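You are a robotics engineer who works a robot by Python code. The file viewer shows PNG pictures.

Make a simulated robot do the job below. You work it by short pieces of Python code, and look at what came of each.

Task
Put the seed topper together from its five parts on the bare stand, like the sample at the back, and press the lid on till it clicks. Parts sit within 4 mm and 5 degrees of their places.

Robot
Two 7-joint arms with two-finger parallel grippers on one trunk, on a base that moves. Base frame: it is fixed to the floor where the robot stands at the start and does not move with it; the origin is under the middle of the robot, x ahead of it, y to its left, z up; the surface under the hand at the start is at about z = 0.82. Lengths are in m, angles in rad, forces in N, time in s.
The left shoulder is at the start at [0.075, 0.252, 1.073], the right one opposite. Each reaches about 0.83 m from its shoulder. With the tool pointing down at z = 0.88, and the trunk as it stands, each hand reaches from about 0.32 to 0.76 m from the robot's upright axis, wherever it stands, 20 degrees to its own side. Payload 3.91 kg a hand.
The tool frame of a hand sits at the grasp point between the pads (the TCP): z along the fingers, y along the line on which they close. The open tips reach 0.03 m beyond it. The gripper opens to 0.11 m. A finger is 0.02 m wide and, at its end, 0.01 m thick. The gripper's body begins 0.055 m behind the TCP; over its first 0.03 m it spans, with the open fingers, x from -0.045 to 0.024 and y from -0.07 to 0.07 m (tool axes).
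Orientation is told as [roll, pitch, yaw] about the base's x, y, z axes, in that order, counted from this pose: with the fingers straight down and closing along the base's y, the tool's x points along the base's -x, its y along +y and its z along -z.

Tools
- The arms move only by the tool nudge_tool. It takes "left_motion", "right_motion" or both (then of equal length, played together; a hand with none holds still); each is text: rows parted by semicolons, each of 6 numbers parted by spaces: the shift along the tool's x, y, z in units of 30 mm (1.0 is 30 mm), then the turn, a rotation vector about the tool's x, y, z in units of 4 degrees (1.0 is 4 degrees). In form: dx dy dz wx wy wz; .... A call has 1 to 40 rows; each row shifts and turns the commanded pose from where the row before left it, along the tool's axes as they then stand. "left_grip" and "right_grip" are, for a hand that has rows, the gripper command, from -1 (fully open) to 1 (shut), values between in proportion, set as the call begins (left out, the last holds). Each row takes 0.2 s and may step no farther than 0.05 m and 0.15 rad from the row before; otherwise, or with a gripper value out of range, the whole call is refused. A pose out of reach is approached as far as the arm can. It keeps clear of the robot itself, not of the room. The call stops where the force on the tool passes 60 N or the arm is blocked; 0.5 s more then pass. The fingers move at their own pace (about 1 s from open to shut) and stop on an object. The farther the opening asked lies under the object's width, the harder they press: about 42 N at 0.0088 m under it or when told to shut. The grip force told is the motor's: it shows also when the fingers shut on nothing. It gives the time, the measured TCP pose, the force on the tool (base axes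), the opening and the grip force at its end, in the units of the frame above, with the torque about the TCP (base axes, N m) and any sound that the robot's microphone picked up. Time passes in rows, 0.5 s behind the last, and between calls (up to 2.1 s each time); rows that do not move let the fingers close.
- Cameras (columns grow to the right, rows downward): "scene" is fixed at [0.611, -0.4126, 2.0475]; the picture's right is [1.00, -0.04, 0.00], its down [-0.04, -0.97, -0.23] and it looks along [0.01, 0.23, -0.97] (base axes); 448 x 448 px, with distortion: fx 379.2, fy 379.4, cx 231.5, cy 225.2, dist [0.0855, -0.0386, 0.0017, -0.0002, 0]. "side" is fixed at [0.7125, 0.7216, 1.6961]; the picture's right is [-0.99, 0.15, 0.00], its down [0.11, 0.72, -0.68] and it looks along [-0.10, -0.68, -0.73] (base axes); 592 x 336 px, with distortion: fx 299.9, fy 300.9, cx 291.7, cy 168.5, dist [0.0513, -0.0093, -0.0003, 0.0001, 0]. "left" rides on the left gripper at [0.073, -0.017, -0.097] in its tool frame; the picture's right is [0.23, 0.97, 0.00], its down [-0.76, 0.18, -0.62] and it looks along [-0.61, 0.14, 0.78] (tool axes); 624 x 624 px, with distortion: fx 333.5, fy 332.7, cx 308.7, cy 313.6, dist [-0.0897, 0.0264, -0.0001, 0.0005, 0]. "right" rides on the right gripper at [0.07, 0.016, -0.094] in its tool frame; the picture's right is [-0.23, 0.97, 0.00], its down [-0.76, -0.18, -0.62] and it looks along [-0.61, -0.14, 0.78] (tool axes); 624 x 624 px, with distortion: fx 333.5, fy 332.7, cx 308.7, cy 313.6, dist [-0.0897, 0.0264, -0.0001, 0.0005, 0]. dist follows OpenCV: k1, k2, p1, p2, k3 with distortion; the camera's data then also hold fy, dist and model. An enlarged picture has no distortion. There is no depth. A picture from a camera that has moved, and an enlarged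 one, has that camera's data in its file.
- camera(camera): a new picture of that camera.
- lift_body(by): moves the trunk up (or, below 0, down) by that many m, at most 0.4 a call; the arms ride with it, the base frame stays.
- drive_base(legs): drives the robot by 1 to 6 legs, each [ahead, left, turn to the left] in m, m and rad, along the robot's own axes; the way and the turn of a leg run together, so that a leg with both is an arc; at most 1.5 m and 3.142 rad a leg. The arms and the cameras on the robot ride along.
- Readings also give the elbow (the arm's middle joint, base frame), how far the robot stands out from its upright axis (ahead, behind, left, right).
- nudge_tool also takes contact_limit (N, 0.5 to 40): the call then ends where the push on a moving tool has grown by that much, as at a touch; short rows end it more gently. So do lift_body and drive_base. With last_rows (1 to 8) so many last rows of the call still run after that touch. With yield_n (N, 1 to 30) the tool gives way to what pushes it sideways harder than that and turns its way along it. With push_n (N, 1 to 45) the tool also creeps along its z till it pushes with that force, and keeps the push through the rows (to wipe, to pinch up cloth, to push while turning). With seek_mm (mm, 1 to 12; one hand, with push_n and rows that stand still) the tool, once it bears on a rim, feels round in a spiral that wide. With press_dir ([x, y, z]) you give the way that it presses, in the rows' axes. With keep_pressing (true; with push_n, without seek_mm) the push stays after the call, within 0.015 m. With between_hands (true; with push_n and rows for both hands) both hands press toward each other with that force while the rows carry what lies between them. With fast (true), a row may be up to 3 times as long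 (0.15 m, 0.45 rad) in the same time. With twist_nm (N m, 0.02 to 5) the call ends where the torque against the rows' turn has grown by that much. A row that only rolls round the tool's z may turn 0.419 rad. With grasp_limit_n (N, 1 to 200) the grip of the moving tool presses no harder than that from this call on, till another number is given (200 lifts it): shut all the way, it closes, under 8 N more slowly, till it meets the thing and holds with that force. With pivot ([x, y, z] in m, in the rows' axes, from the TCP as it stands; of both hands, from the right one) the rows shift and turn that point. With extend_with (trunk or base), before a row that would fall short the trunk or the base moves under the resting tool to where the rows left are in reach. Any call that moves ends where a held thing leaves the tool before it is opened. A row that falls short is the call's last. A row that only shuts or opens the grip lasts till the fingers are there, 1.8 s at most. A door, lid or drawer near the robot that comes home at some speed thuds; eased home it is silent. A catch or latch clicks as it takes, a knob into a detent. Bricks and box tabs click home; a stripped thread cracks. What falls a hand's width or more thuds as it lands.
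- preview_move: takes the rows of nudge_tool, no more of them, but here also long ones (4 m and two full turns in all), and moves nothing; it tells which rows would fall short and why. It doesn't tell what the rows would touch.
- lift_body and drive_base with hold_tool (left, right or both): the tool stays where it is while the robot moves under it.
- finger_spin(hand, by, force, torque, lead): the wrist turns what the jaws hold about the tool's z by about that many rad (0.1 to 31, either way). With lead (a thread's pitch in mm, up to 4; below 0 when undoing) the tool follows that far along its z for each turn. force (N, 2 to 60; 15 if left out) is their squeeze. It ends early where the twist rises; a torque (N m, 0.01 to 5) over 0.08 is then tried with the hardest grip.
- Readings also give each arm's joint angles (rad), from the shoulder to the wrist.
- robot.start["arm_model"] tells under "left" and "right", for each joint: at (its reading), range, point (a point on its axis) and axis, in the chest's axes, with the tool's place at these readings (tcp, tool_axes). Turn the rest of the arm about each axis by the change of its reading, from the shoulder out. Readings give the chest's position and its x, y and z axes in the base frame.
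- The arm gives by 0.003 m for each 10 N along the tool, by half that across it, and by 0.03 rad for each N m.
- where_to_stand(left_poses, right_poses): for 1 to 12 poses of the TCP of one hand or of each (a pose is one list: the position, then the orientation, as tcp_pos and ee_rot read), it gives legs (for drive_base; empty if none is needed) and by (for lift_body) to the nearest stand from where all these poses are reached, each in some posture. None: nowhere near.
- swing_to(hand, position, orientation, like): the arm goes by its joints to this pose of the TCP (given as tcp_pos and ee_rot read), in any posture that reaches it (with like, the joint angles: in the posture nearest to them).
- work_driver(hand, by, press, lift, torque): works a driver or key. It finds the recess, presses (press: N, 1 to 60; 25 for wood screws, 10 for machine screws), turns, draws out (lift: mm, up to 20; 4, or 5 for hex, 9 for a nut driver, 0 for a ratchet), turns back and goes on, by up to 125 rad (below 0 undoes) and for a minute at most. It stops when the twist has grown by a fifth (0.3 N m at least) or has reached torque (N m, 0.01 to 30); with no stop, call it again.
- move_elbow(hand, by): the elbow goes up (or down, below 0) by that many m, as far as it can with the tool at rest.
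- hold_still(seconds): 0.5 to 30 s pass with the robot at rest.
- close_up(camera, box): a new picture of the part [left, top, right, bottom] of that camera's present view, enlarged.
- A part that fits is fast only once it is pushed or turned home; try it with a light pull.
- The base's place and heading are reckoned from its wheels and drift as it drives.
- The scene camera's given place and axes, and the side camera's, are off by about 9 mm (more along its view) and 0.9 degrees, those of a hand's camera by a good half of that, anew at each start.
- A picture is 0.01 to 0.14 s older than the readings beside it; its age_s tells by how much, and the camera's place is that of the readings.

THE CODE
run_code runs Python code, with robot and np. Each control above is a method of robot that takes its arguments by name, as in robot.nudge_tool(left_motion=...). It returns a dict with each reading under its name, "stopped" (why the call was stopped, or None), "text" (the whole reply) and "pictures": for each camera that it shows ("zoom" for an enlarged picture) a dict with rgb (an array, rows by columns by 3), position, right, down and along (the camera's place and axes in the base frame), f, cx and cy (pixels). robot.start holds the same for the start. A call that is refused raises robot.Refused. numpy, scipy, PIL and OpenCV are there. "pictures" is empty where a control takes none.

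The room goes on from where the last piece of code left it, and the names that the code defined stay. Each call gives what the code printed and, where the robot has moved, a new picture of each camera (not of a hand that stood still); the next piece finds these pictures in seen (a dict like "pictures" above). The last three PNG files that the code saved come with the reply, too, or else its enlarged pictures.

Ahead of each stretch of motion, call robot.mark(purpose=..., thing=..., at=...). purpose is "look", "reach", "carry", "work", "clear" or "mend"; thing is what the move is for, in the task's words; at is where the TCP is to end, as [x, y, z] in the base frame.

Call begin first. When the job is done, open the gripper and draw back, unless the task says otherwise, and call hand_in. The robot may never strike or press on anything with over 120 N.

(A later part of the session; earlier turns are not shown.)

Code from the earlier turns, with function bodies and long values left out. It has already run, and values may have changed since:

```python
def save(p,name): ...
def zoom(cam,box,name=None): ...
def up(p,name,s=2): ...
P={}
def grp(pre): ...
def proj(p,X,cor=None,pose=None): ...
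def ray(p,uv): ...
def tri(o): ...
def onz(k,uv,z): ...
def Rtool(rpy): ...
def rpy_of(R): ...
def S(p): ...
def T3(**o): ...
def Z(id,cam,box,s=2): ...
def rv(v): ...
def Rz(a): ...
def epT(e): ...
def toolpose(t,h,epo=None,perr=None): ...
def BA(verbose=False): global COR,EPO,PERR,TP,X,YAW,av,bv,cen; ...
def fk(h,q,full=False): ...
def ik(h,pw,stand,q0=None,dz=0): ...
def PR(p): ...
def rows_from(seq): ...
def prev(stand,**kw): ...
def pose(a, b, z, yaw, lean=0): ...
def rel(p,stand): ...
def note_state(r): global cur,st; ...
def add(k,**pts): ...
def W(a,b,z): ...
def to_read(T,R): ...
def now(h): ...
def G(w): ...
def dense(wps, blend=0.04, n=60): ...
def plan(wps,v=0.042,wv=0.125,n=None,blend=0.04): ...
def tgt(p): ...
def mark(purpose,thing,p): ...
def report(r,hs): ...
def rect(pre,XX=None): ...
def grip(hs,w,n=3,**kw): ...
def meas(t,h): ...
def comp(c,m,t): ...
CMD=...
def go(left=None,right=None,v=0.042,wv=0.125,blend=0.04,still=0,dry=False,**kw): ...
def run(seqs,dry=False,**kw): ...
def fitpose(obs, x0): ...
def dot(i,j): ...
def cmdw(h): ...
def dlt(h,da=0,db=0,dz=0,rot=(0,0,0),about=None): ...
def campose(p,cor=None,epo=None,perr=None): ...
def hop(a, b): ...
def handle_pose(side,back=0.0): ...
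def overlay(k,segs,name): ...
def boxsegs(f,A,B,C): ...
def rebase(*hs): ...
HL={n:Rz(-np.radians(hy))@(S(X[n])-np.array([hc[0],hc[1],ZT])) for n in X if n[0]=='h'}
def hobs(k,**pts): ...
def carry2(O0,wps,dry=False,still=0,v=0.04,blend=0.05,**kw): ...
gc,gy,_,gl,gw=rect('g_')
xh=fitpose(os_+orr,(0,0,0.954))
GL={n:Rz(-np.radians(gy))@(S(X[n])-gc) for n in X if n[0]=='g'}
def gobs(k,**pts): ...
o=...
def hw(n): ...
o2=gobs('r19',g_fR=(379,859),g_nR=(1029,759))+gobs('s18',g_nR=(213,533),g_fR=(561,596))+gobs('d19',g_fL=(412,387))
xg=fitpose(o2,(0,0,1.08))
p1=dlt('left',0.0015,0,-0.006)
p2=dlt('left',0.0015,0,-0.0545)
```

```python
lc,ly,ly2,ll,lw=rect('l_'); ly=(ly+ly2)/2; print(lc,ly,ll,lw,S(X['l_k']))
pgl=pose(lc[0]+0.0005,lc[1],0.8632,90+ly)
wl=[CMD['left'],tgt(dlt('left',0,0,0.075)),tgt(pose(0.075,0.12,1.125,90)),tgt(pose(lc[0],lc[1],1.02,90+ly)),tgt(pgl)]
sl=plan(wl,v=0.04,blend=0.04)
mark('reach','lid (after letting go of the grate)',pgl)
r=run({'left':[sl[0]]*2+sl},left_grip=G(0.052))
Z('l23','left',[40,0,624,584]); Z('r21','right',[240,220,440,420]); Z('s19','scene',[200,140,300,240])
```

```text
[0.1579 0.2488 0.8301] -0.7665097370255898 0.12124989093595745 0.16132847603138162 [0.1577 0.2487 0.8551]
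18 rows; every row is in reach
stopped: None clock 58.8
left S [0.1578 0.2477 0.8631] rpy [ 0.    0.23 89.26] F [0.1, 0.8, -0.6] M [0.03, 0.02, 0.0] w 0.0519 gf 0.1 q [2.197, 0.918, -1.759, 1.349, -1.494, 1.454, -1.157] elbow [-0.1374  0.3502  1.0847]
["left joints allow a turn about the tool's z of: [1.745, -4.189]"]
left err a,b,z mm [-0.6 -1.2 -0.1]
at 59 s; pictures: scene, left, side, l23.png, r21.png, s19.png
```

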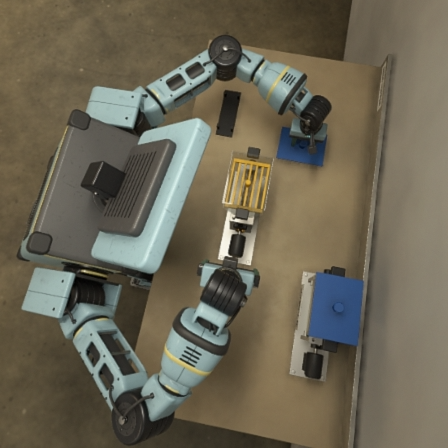

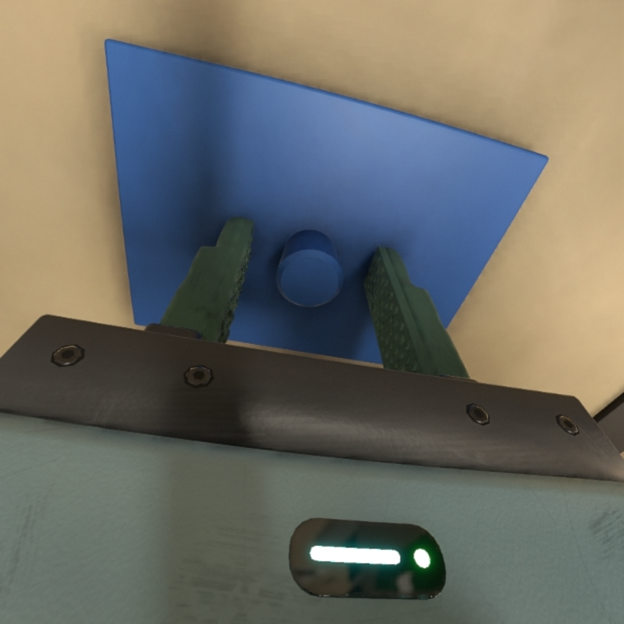

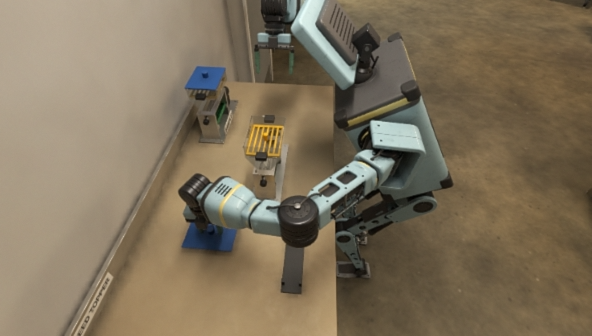

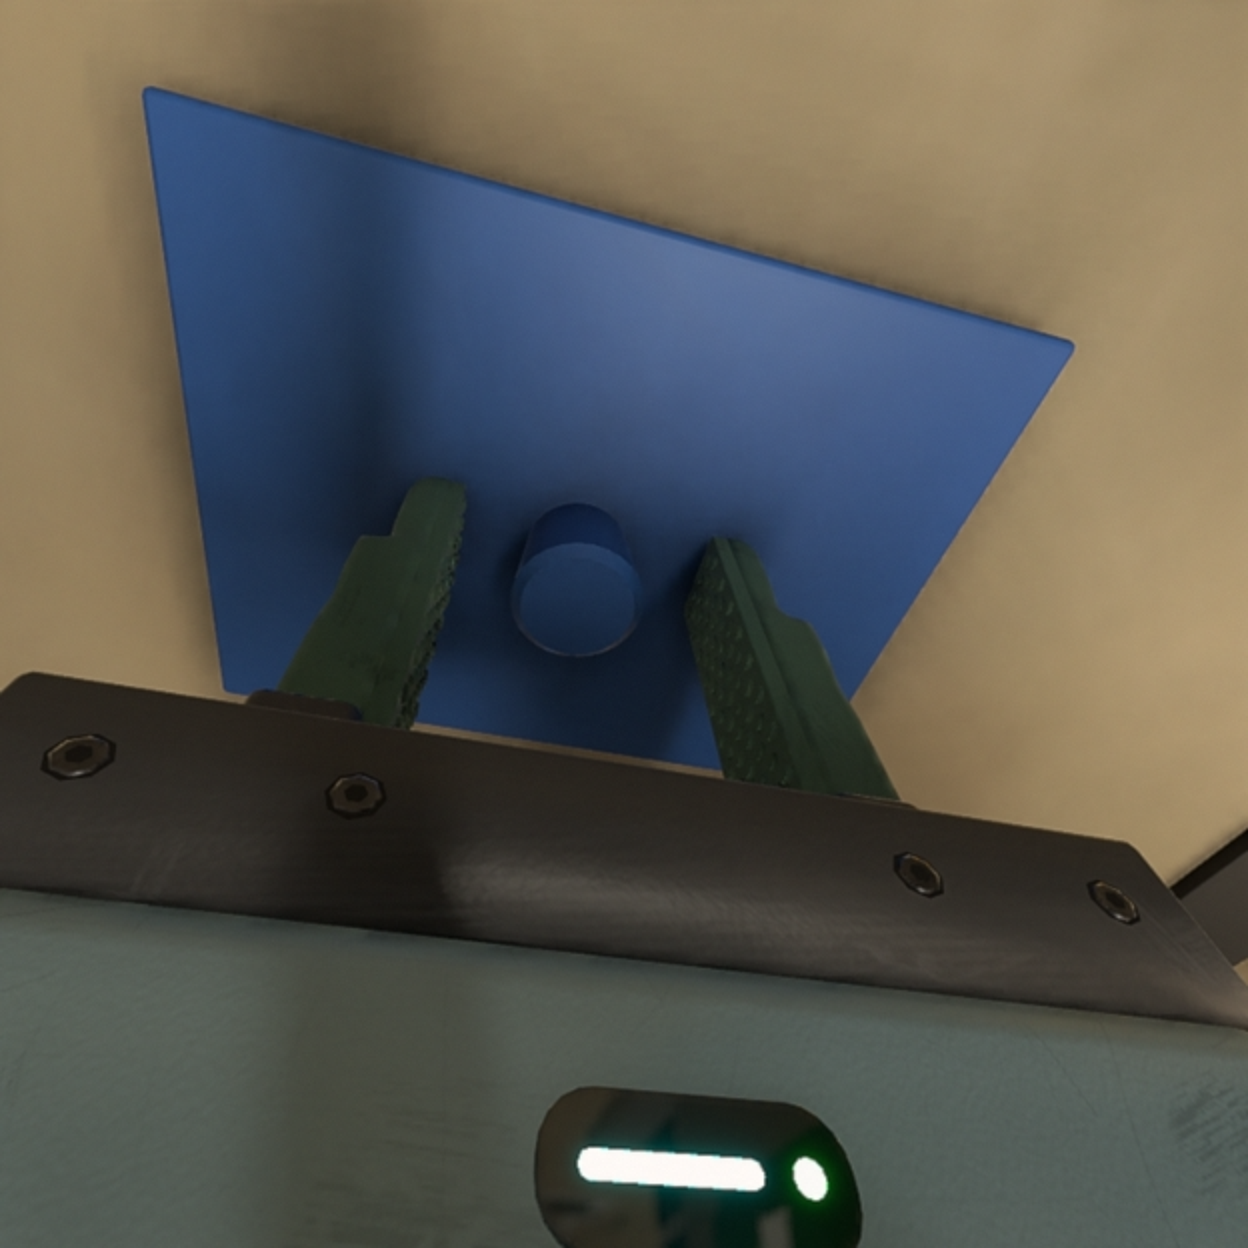

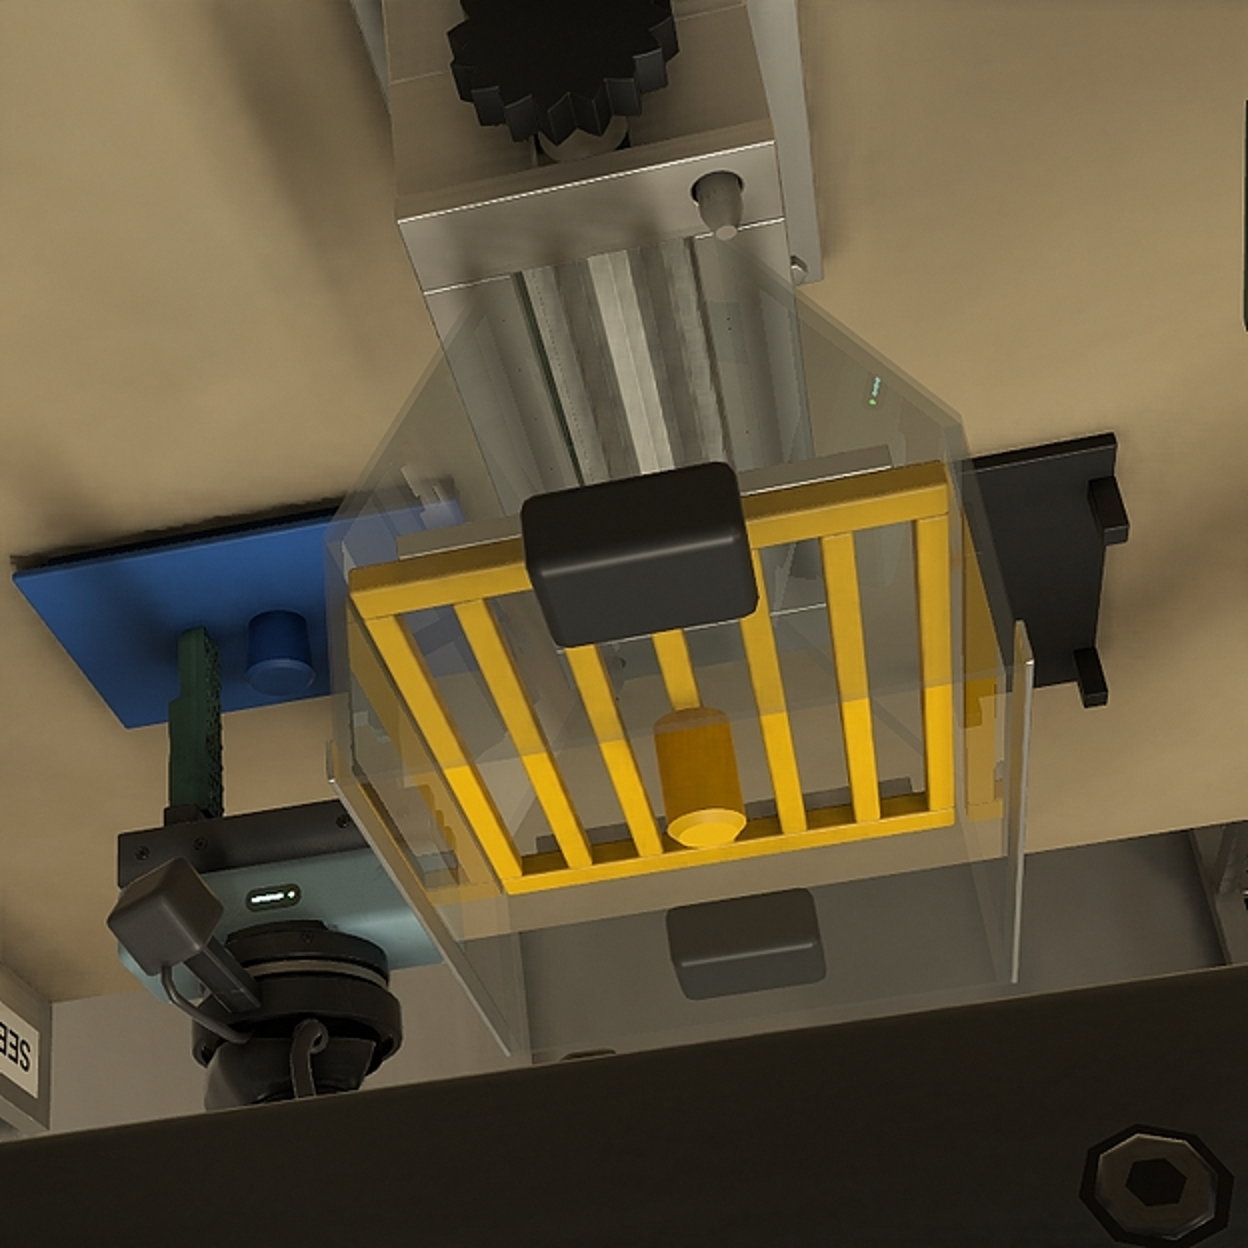

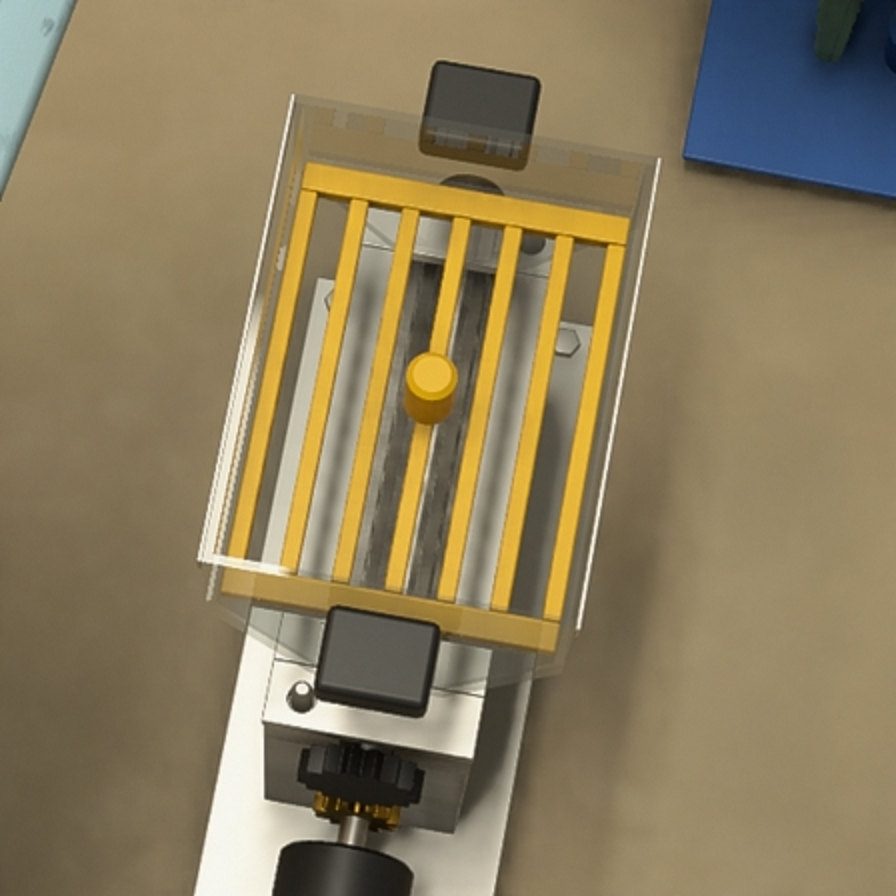

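```python
xg=fitpose(gobs('s19',g_nL=(307,162),g_fL=(630,217),g_nR=(221,596),g_fR=(555,656),g_k=(432,372))+gobs('r21',g_k=(707,832),g_nR=(948,484),g_fR=(350,591),g_nL=(953,823),g_fL=(509,894)),(0,0,1.026)); print(rect('Sl_'))
r=grip(['left'],0,n=1,grasp_limit_n=200)
if 0.022<r['left_width']<0.031:
    mark('carry','lid',pose(0,-0.0008,1.104,0))
    r=go(left=[pose(0.155,0.243,1.03,75),pose(0.11,0.175,1.14,45),pose(0.002,0.003,1.14,0.14),pose(0,-0.0008,1.117,0.14)],blend=0.05,still=1)
    Z('l24','left',[40,0,624,584]); Z('r22','right',[240,220,440,420]); Z('s20','scene',[200,140,300,240])
```

```text
fit [ 0.0003 -0.0021  1.0259] [0.07 0.17 0.11] res [-1.3  1.2  0.   3.5 -0.2 -4.  -1.4 -3.8 -0.1  3.9  0.4  1.1 -3.2 -0.9  1.5  0.5  1.5  1.1 -1.4 -0.3]
(array([ 0.2799, -0.3003,  1.0679]), np.float64(0.06849283518473814), np.float64(-0.01303901443188983), np.float64(0.16119820515015745), np.float64(0.12153862783859995))
stopped: None clock 59.6
left S [0.158  0.2476 0.8634] rpy [-0.23  0.11 89.26] F [0.1, 0.8, 0.0] M [-0.03, -0.05, -0.01] w 0.0243 gf 42.1 q [2.197, 0.918, -1.759, 1.351, -1.496, 1.452, -1.157] elbow [-0.1341  0.3512  1.088 ]
["left joints allow a turn about the tool's z of: [1.745, -4.189]"]
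19 rows; every row is in reach
stopped: None clock 63.6
left S [-0.002  -0.0012  1.1166] rpy [0.   0.34 0.28] F [0.0, -0.2, -1.2] M [0.01, -0.01, 0.0] w 0.0243 gf 41.8 q [2.597, 0.627, -1.44, 1.819, -1.075, 1.854, -1.841] elbow [-0.1084  0.2753  1.2082]
["left joints allow a turn about the tool's z of: [1.222, -4.887]"]
left err a,b,z mm [-2.  -0.4 -0.4]
at 64 s; pictures: scene, left, side, l24.png, r22.png, s20.png
```

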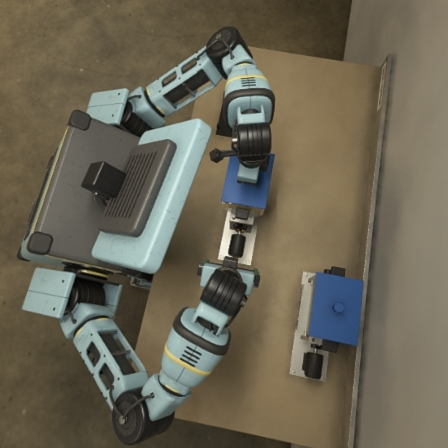

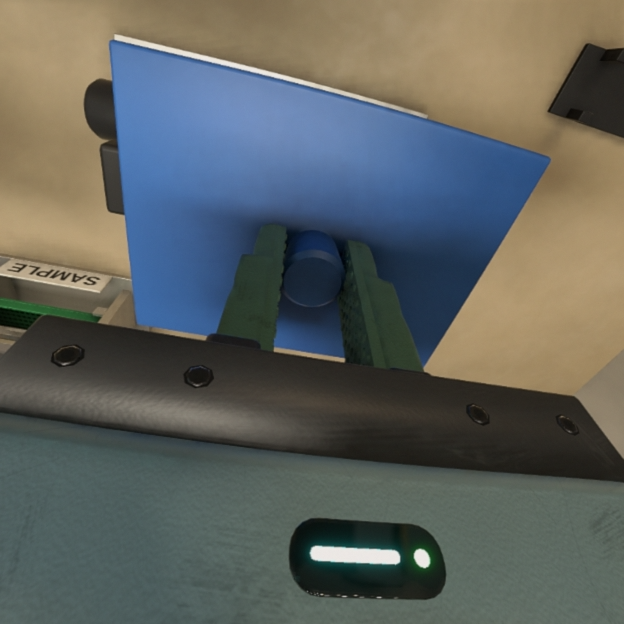

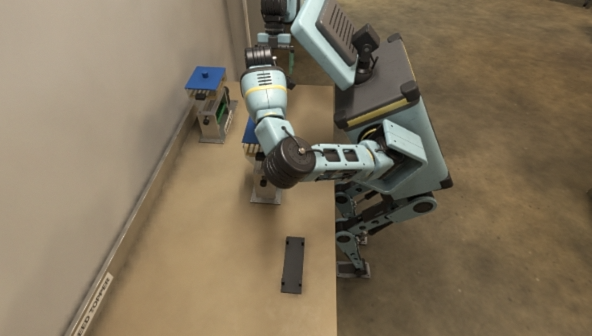

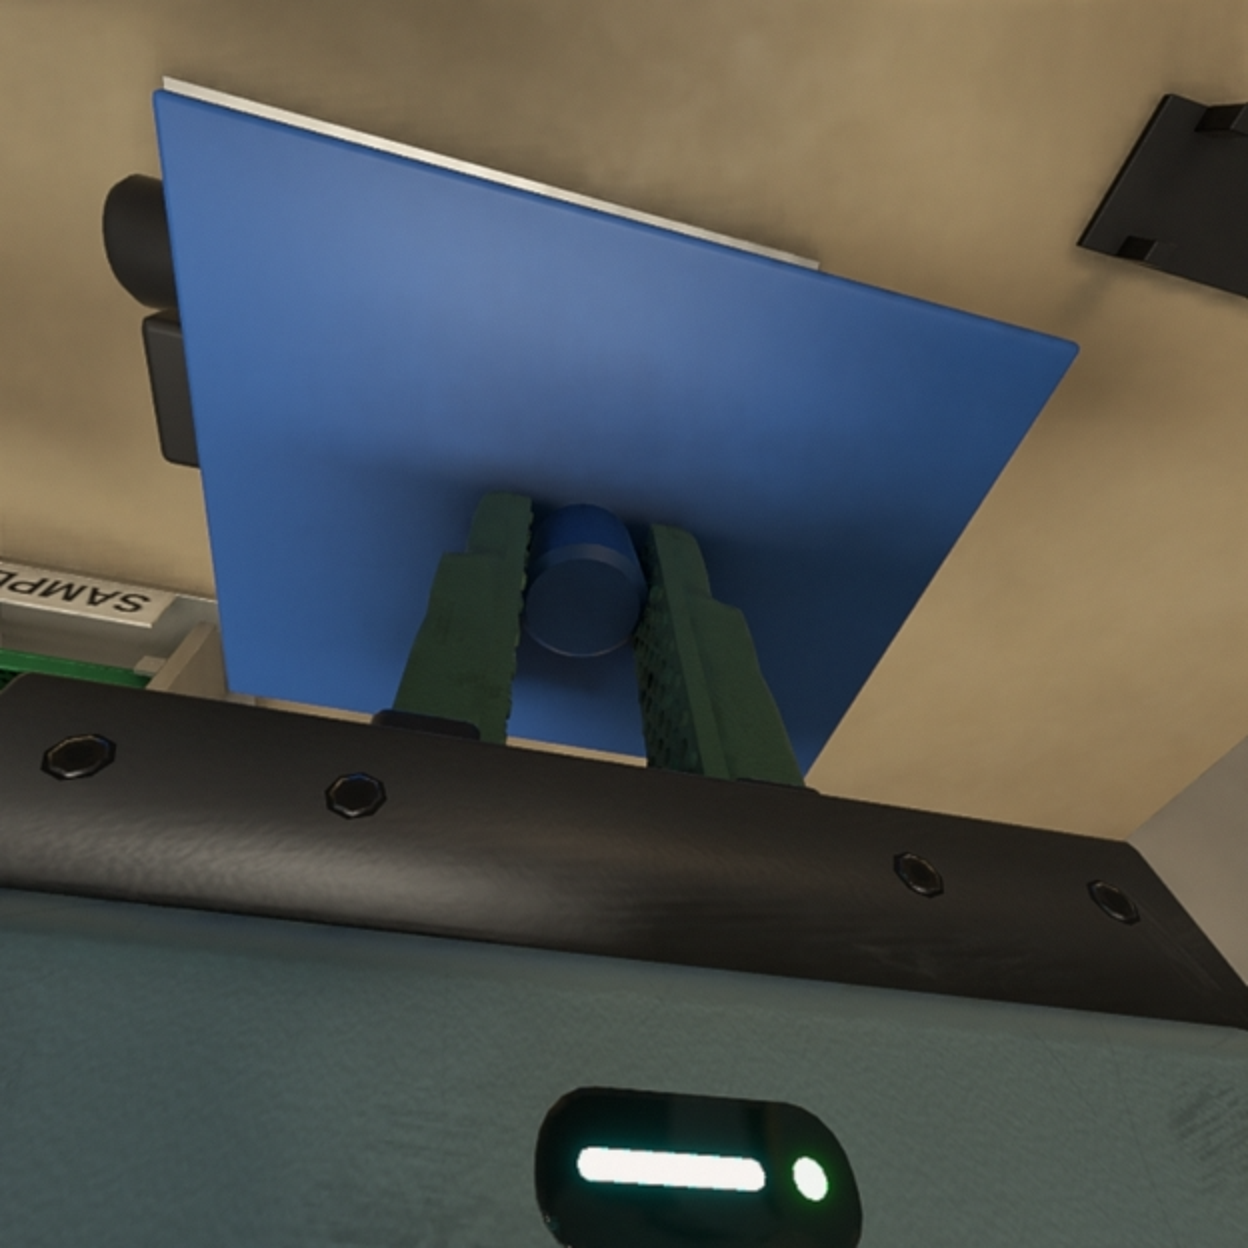

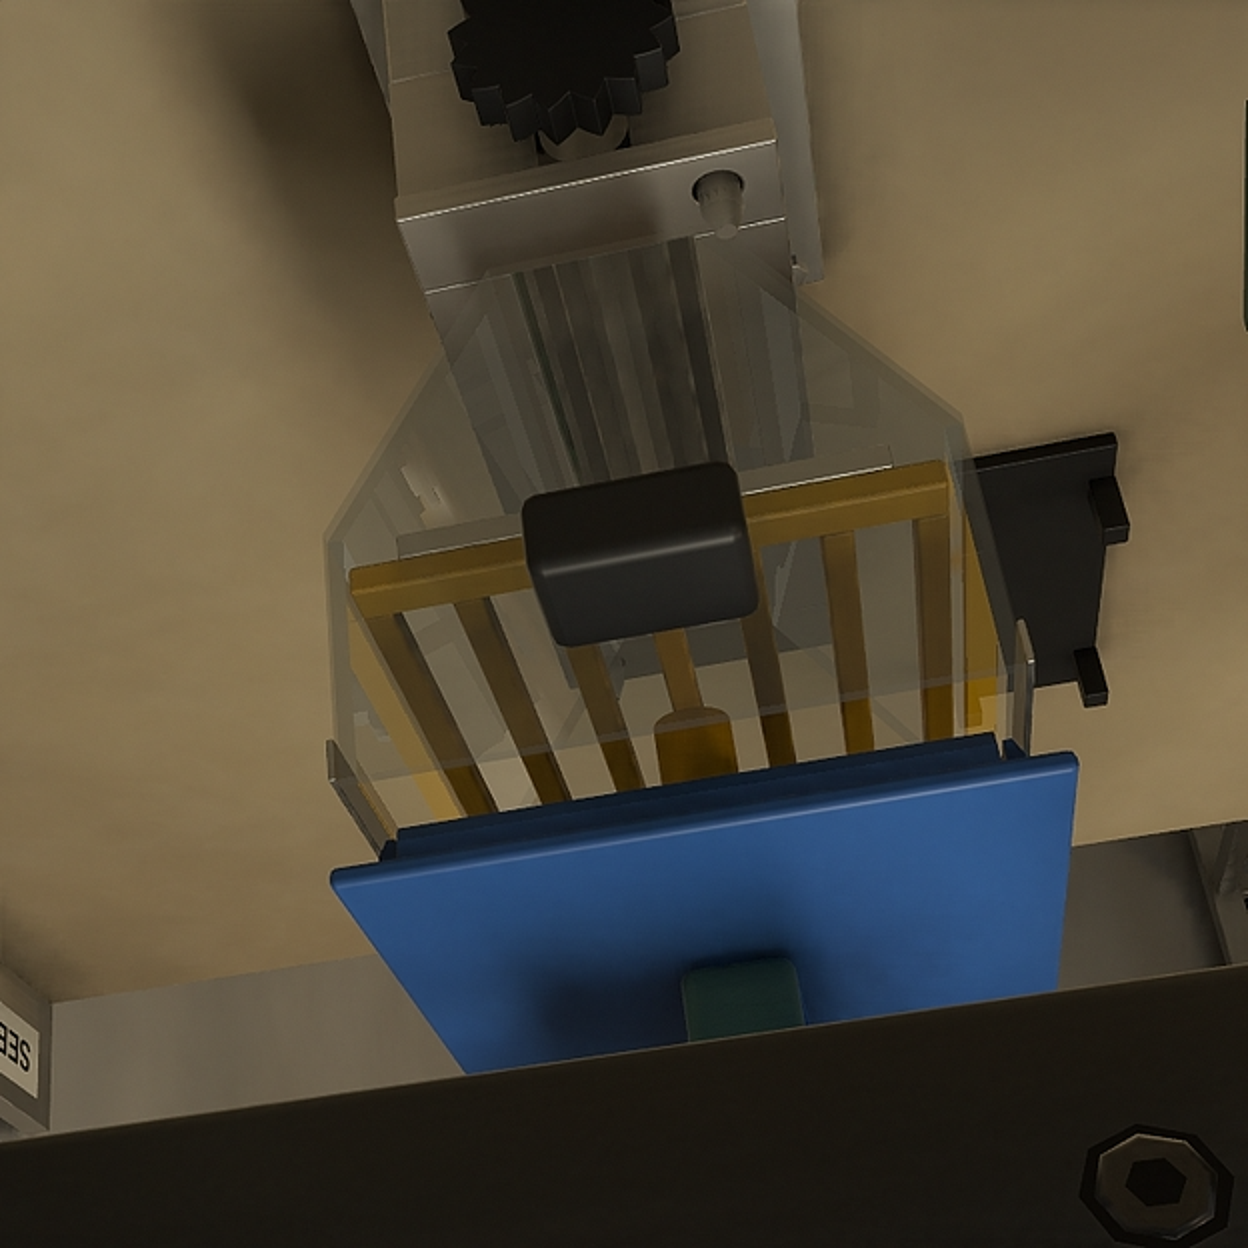

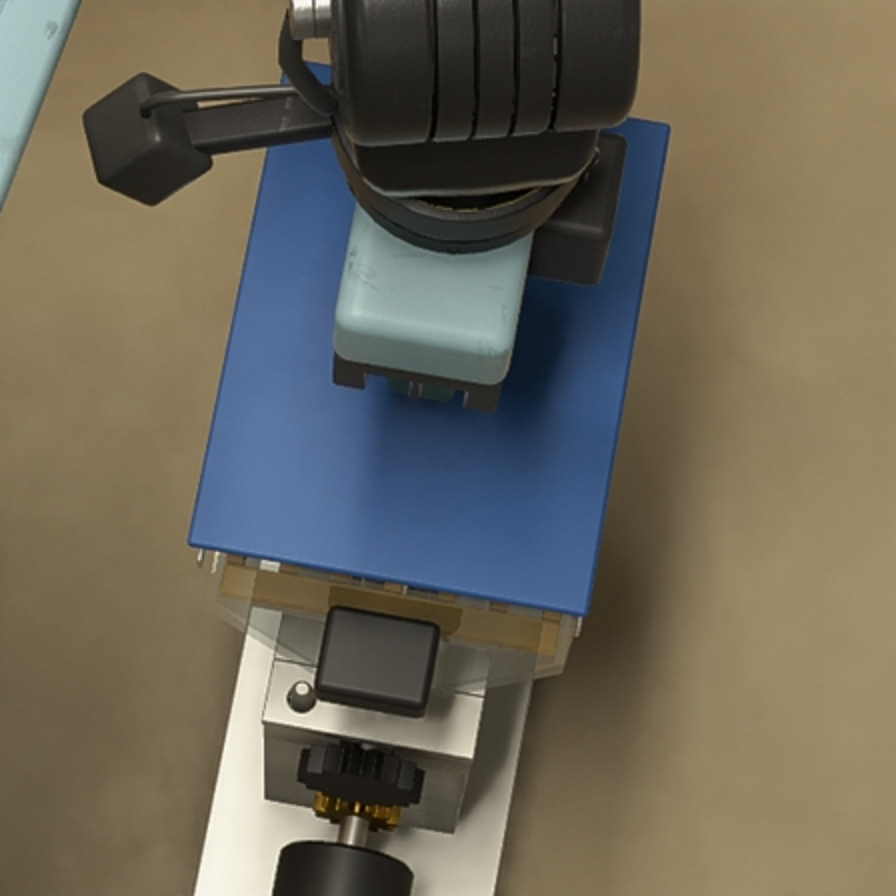

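```python
Z('d21','side',[210,110,309,166])
LL={'nL':(-ll/2,lw/2,0),'fL':(ll/2,lw/2,0),'nR':(-ll/2,-lw/2,0),'fR':(ll/2,-lw/2,0),'k':(0,0,0.025)}
def lobs(k,**pts): return [(k,LL[n],uv) for n,uv in pts.items()]
o_s=lobs('s20',nR=(188,542),fR=(587,612),fL=(670,124)); o_r=lobs('r22',fR=(331,883),nR=(1079,765)); o_l=[('l24',LL[n],uv) for n,uv in dict(nR=(153,90),nL=(1081,346),fR=(229,692),k=(583,606)).items()]
xl=fitpose(o_s+o_r,(0,0,1.083)); fitpose(o_l,(0,0,1.083))
for k,n,uv in(('l24','c_nR',(165,77)),('l24','c_nL',(819,263))): print(S(onz(k,uv,X[n][2]))-S(X[n]))
print('rim',np.mean([S(hw(n)) for n in grp('hr_')],0), T3(s19=(199,560),r22=(1032,660)),T3(s19=(579,630),r22=(327,780)),T3(s19=(293,95),r21=(1016,982)),T3(s19=(659,158),r21=(507,1057),d19=(388,440)))
print(T3(s20=(188,542),r22=(1079,765)),T3(s20=(587,612),r22=(331,883)))
print(proj(P['d21'],W(*(xl[:3]+rv(xl[3:])@np.array(LL['fL'])))))
```

```text
fit [-0.0015  0.0003  1.0839] [-0.06  0.35  0.2 ] res [-0.8 -0.7 -1.5  1.4 -0.7 -0.2  0.7  0.3 -2.   0.4]
fit [-0.0017 -0.0013  1.084 ] [ 0.37 -0.33  0.25] res [ 0.6 -0.5 -0.5 -1.1  0.1 -0.3 -0.4  2. ]
[-0.0013  0.0007  0.    ]
[-0.0009 -0.0011  0.    ]
rim [-0.0001 -0.0009  1.0646] (array([-0.0592, -0.0795,  1.0643]), [[-1.0, -0.1], [-2.0, 0.4]]) (array([ 0.0592, -0.0797,  1.0644]), [[0.4, 0.2], [0.7, -0.0]]) (array([-0.0594,  0.0776,  1.0643]), [[-0.6, -0.1], [-0.9, 0.1]]) (array([0.0588, 0.0788, 1.0638]), [[1.7, -0.7], [0.8, -1.4], [1.0, -0.9]])
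(array([-0.0618, -0.0808,  1.0845]), [[-0.9, -0.1], [-1.8, 0.3]]) (array([ 0.0597, -0.0795,  1.0833]), [[-0.2, -0.1], [-0.3, 0.0]])
[377.2274 389.3109]
at 64 s; pictures: d21.png
```

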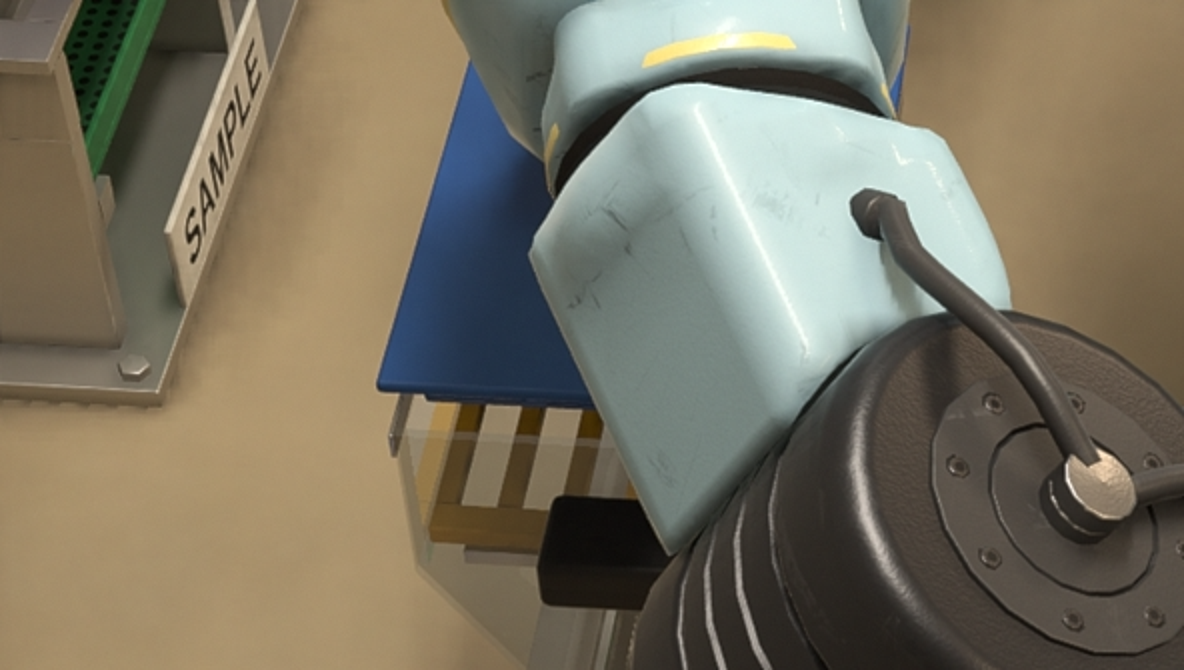

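```python
c=W(*xl[:3])
p1=dlt('left',0.0014,-0.0009,-0.004,(0,-0.3,-0.05),c); p2=dlt('left',0.0014,-0.0009,-0.0165,(0,-0.3,-0.05),c)
mark('carry','lid',p2)
r=go(left=[p1,p2],v=0.005,blend=0.002,contact_limit=6)
Z('r23','right',[240,220,440,420]); Z('s21','scene',[200,140,300,240]); Z('d22','side',[210,110,309,166])
```

```text
6 rows; every row is in reach
stopped: None clock 65.0
left S [ 0.0011 -0.0016  1.1006] rpy [-0.   -0.23  0.22] F [0.1, 0.8, 0.3] M [-0.04, 0.06, 0.01] w 0.0243 gf 42.3 q [2.571, 0.635, -1.449, 1.852, -1.105, 1.827, -1.833] elbow [-0.1073  0.2768  1.2012]
["left joints allow a turn about the tool's z of: [1.222, -4.887]"]
left err a,b,z mm [-0.1  0.1  0. ]
at 65 s; pictures: scene, left, side, r23.png, s21.png, d22.png
```

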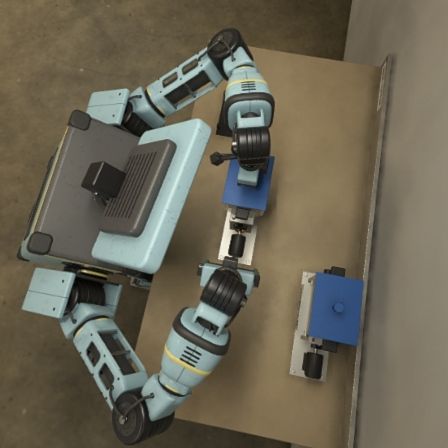

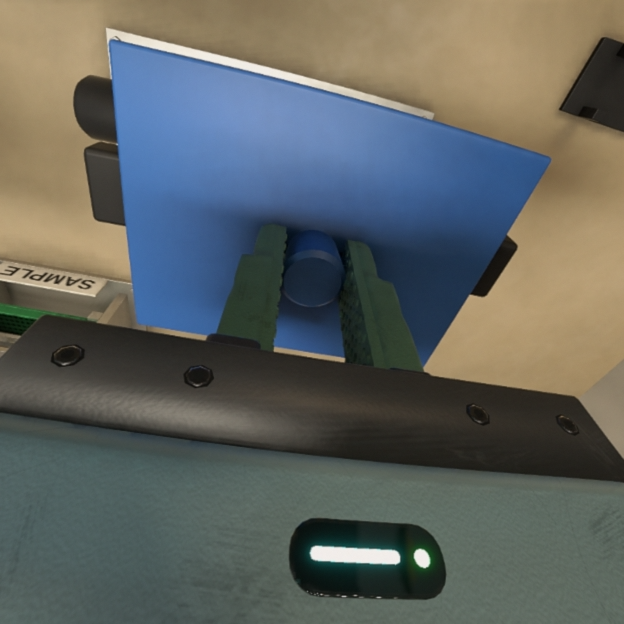

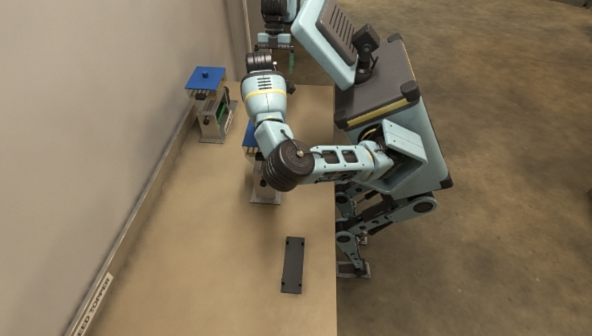

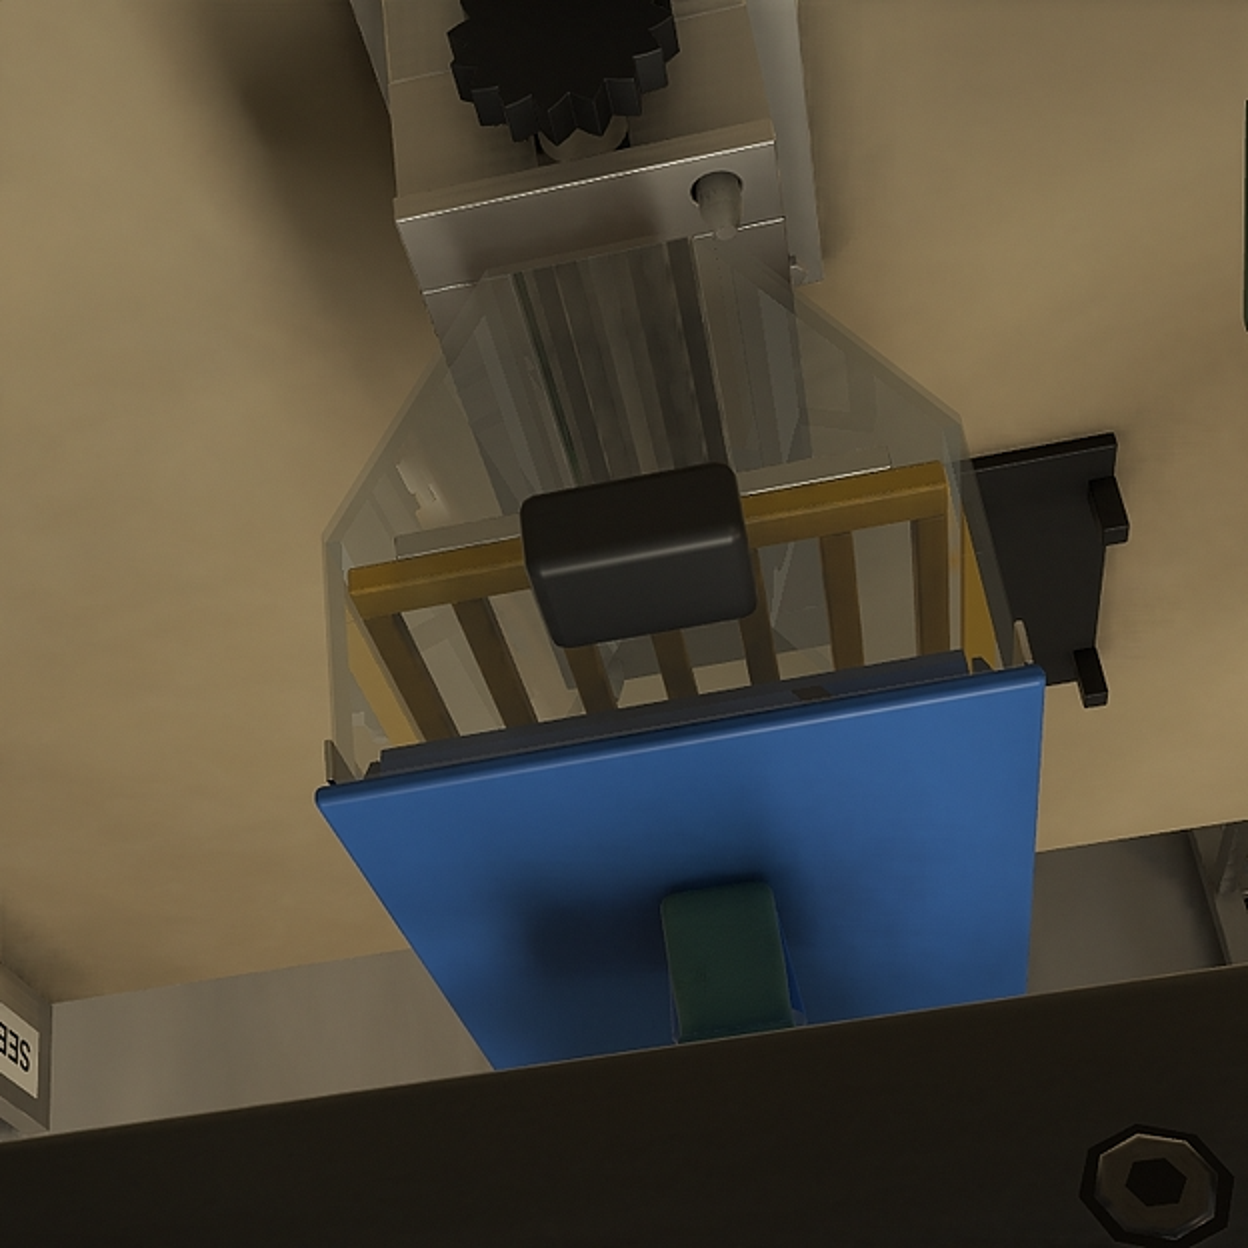

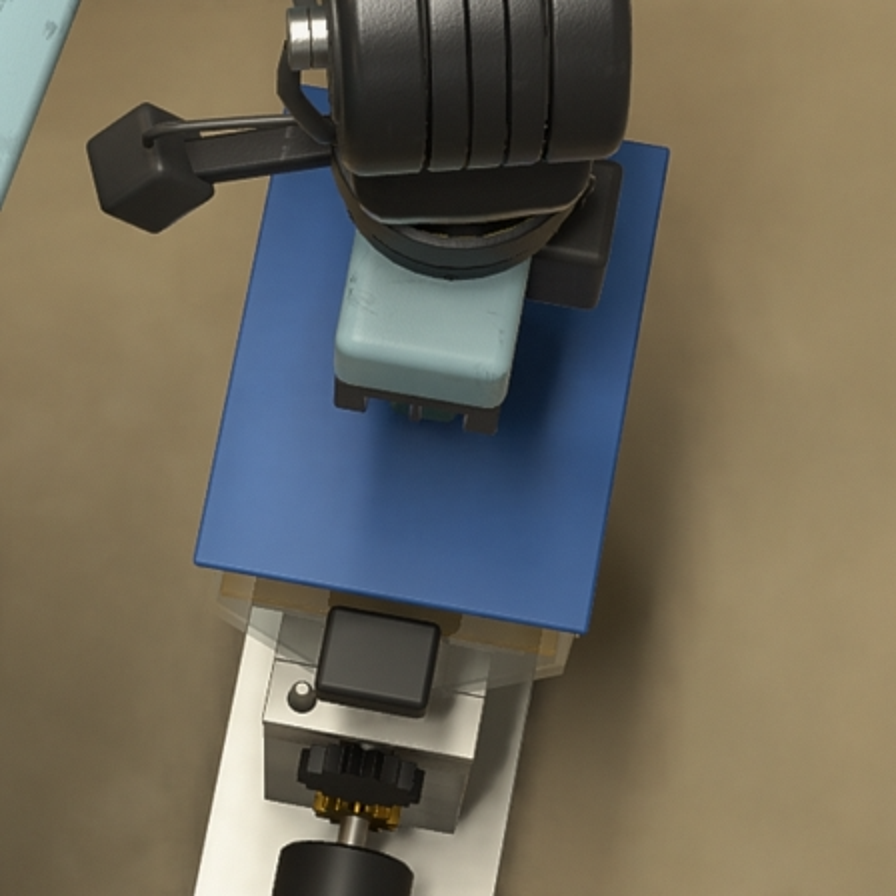

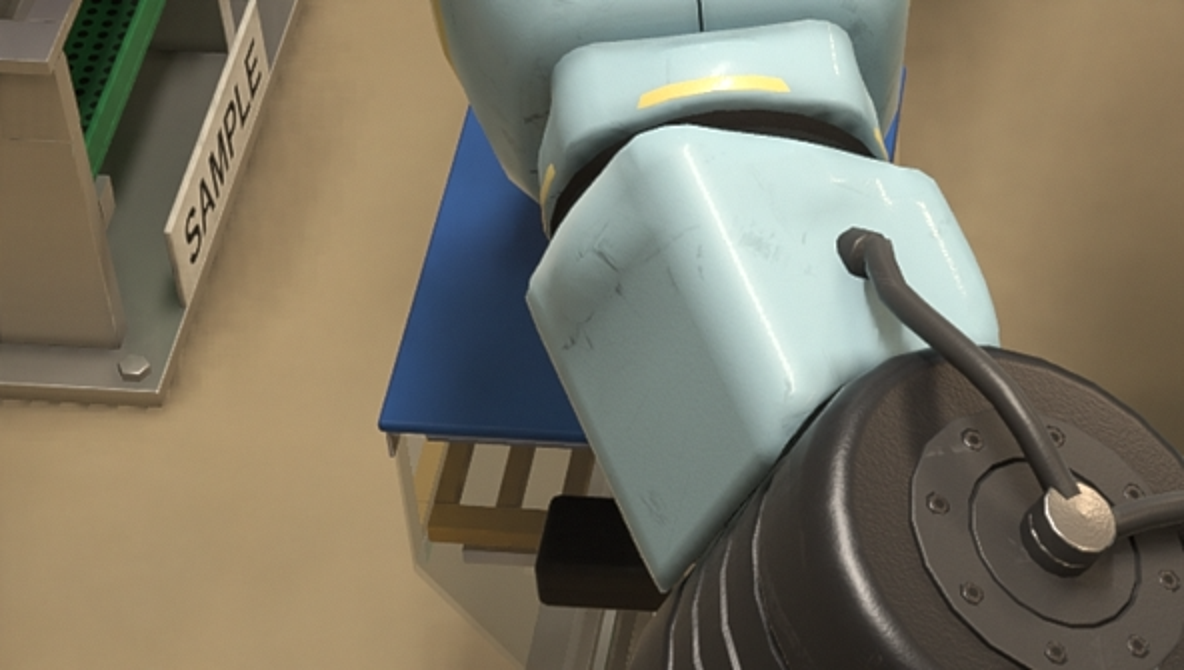

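```python
xl=fitpose(lobs('s21',nR=(194,561),fR=(587,631),fL=(669,148))+lobs('r23',fR=(315,801),nR=(1045,677))+lobs('d22',fL=(378,427)),(0,0,1.068))
T_rest=now('left')[0].copy()
mark('work','lid (press till it clicks)',dlt('left',0,0,-0.001))
r=run({'left':[CMD['left']]*7},push_n=30)
print(r['text'])
```

```text
fit [ 0.0002 -0.0007  1.0688] [0.18 0.01 0.13] res [-1.   0.3 -1.3  1.2  0.2 -0.4  1.3  0.2 -2.1  0.6  0.2  0.2]
6 rows; every row is in reach
stopped: None clock 66.4
left S [-0.0005 -0.0004  1.1009] rpy [-0.17 -0.69  0.28] F [2.5, 4.6, 28.8] M [0.14, -0.01, -0.04] w 0.0243 gf 42.0 q [2.564, 0.639, -1.443, 1.859, -1.119, 1.822, -1.831] elbow [-0.1037  0.2795  1.1969]
["left joints allow a turn about the tool's z of: [1.222, -4.887]", 'heard: snap']
clock: 66.4
left_tcp_pos: [0.6813, -0.0359, 1.1008]
left_ee_rot: [-0.003, -0.012, -0.231]
left_wrist_force: [2.5, 4.6, 28.8]
left_mean force: [2.33, 3.52, 21.91]
left_moment: [0.14, -0.01, -0.04]
left_width: 0.0243
left_gripper_force: 42.0
left_joint angles: [2.564, 0.639, -1.443, 1.859, -1.119, 1.822, -1.831]
left_elbow: [0.6492, 0.2578, 1.1969]
right_tcp_pos: [0.6167, -0.2965, 1.1501]
right_ee_rot: [0.002, -0.349, 1.335]
right_wrist_force: [-0.2, 1.1, 0.4]
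right_mean force: [-0.24, 0.06, -0.17]
right_moment: [-0.01, 0.03, 0.01]
right_width: 0.1099
right_gripper_force: 0.1
right_joint angles: [2.578, 0.686, -1.363, 1.791, 2.171, -1.62, -0.311]
right_elbow: [0.4288, -0.5842, 1.2004]
left joints allow a turn about the tool's z of: [1.222, -4.887]
trunk travel left (down, up): [-0.337, 0.178]
robot x, y, heading: [0.2218, -0.0789, -0.241]
stands out: [0.505, 0.31, 0.493, 0.511]
chest position: [0.2781, -0.0916, 1.0829]
chest axes: [[0.828, -0.2033, -0.5226], [0.2384, 0.9712, -0.0001], [0.5076, -0.1245, 0.8526]]
heard: snap
at 66 s; pictures: scene, side
```

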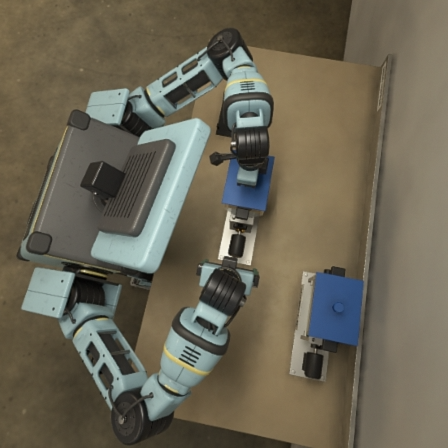

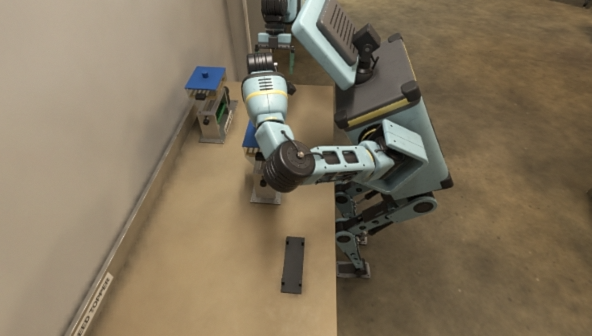

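```python
r=robot.camera(camera='left'); print(r['text'])
Z('r24','right',[240,220,440,420]); Z('s22','scene',[200,140,300,240]); Z('d23','side',[210,110,309,166])
```

```text
taken
at 66 s; pictures: r24.png, s22.png, d23.png
```

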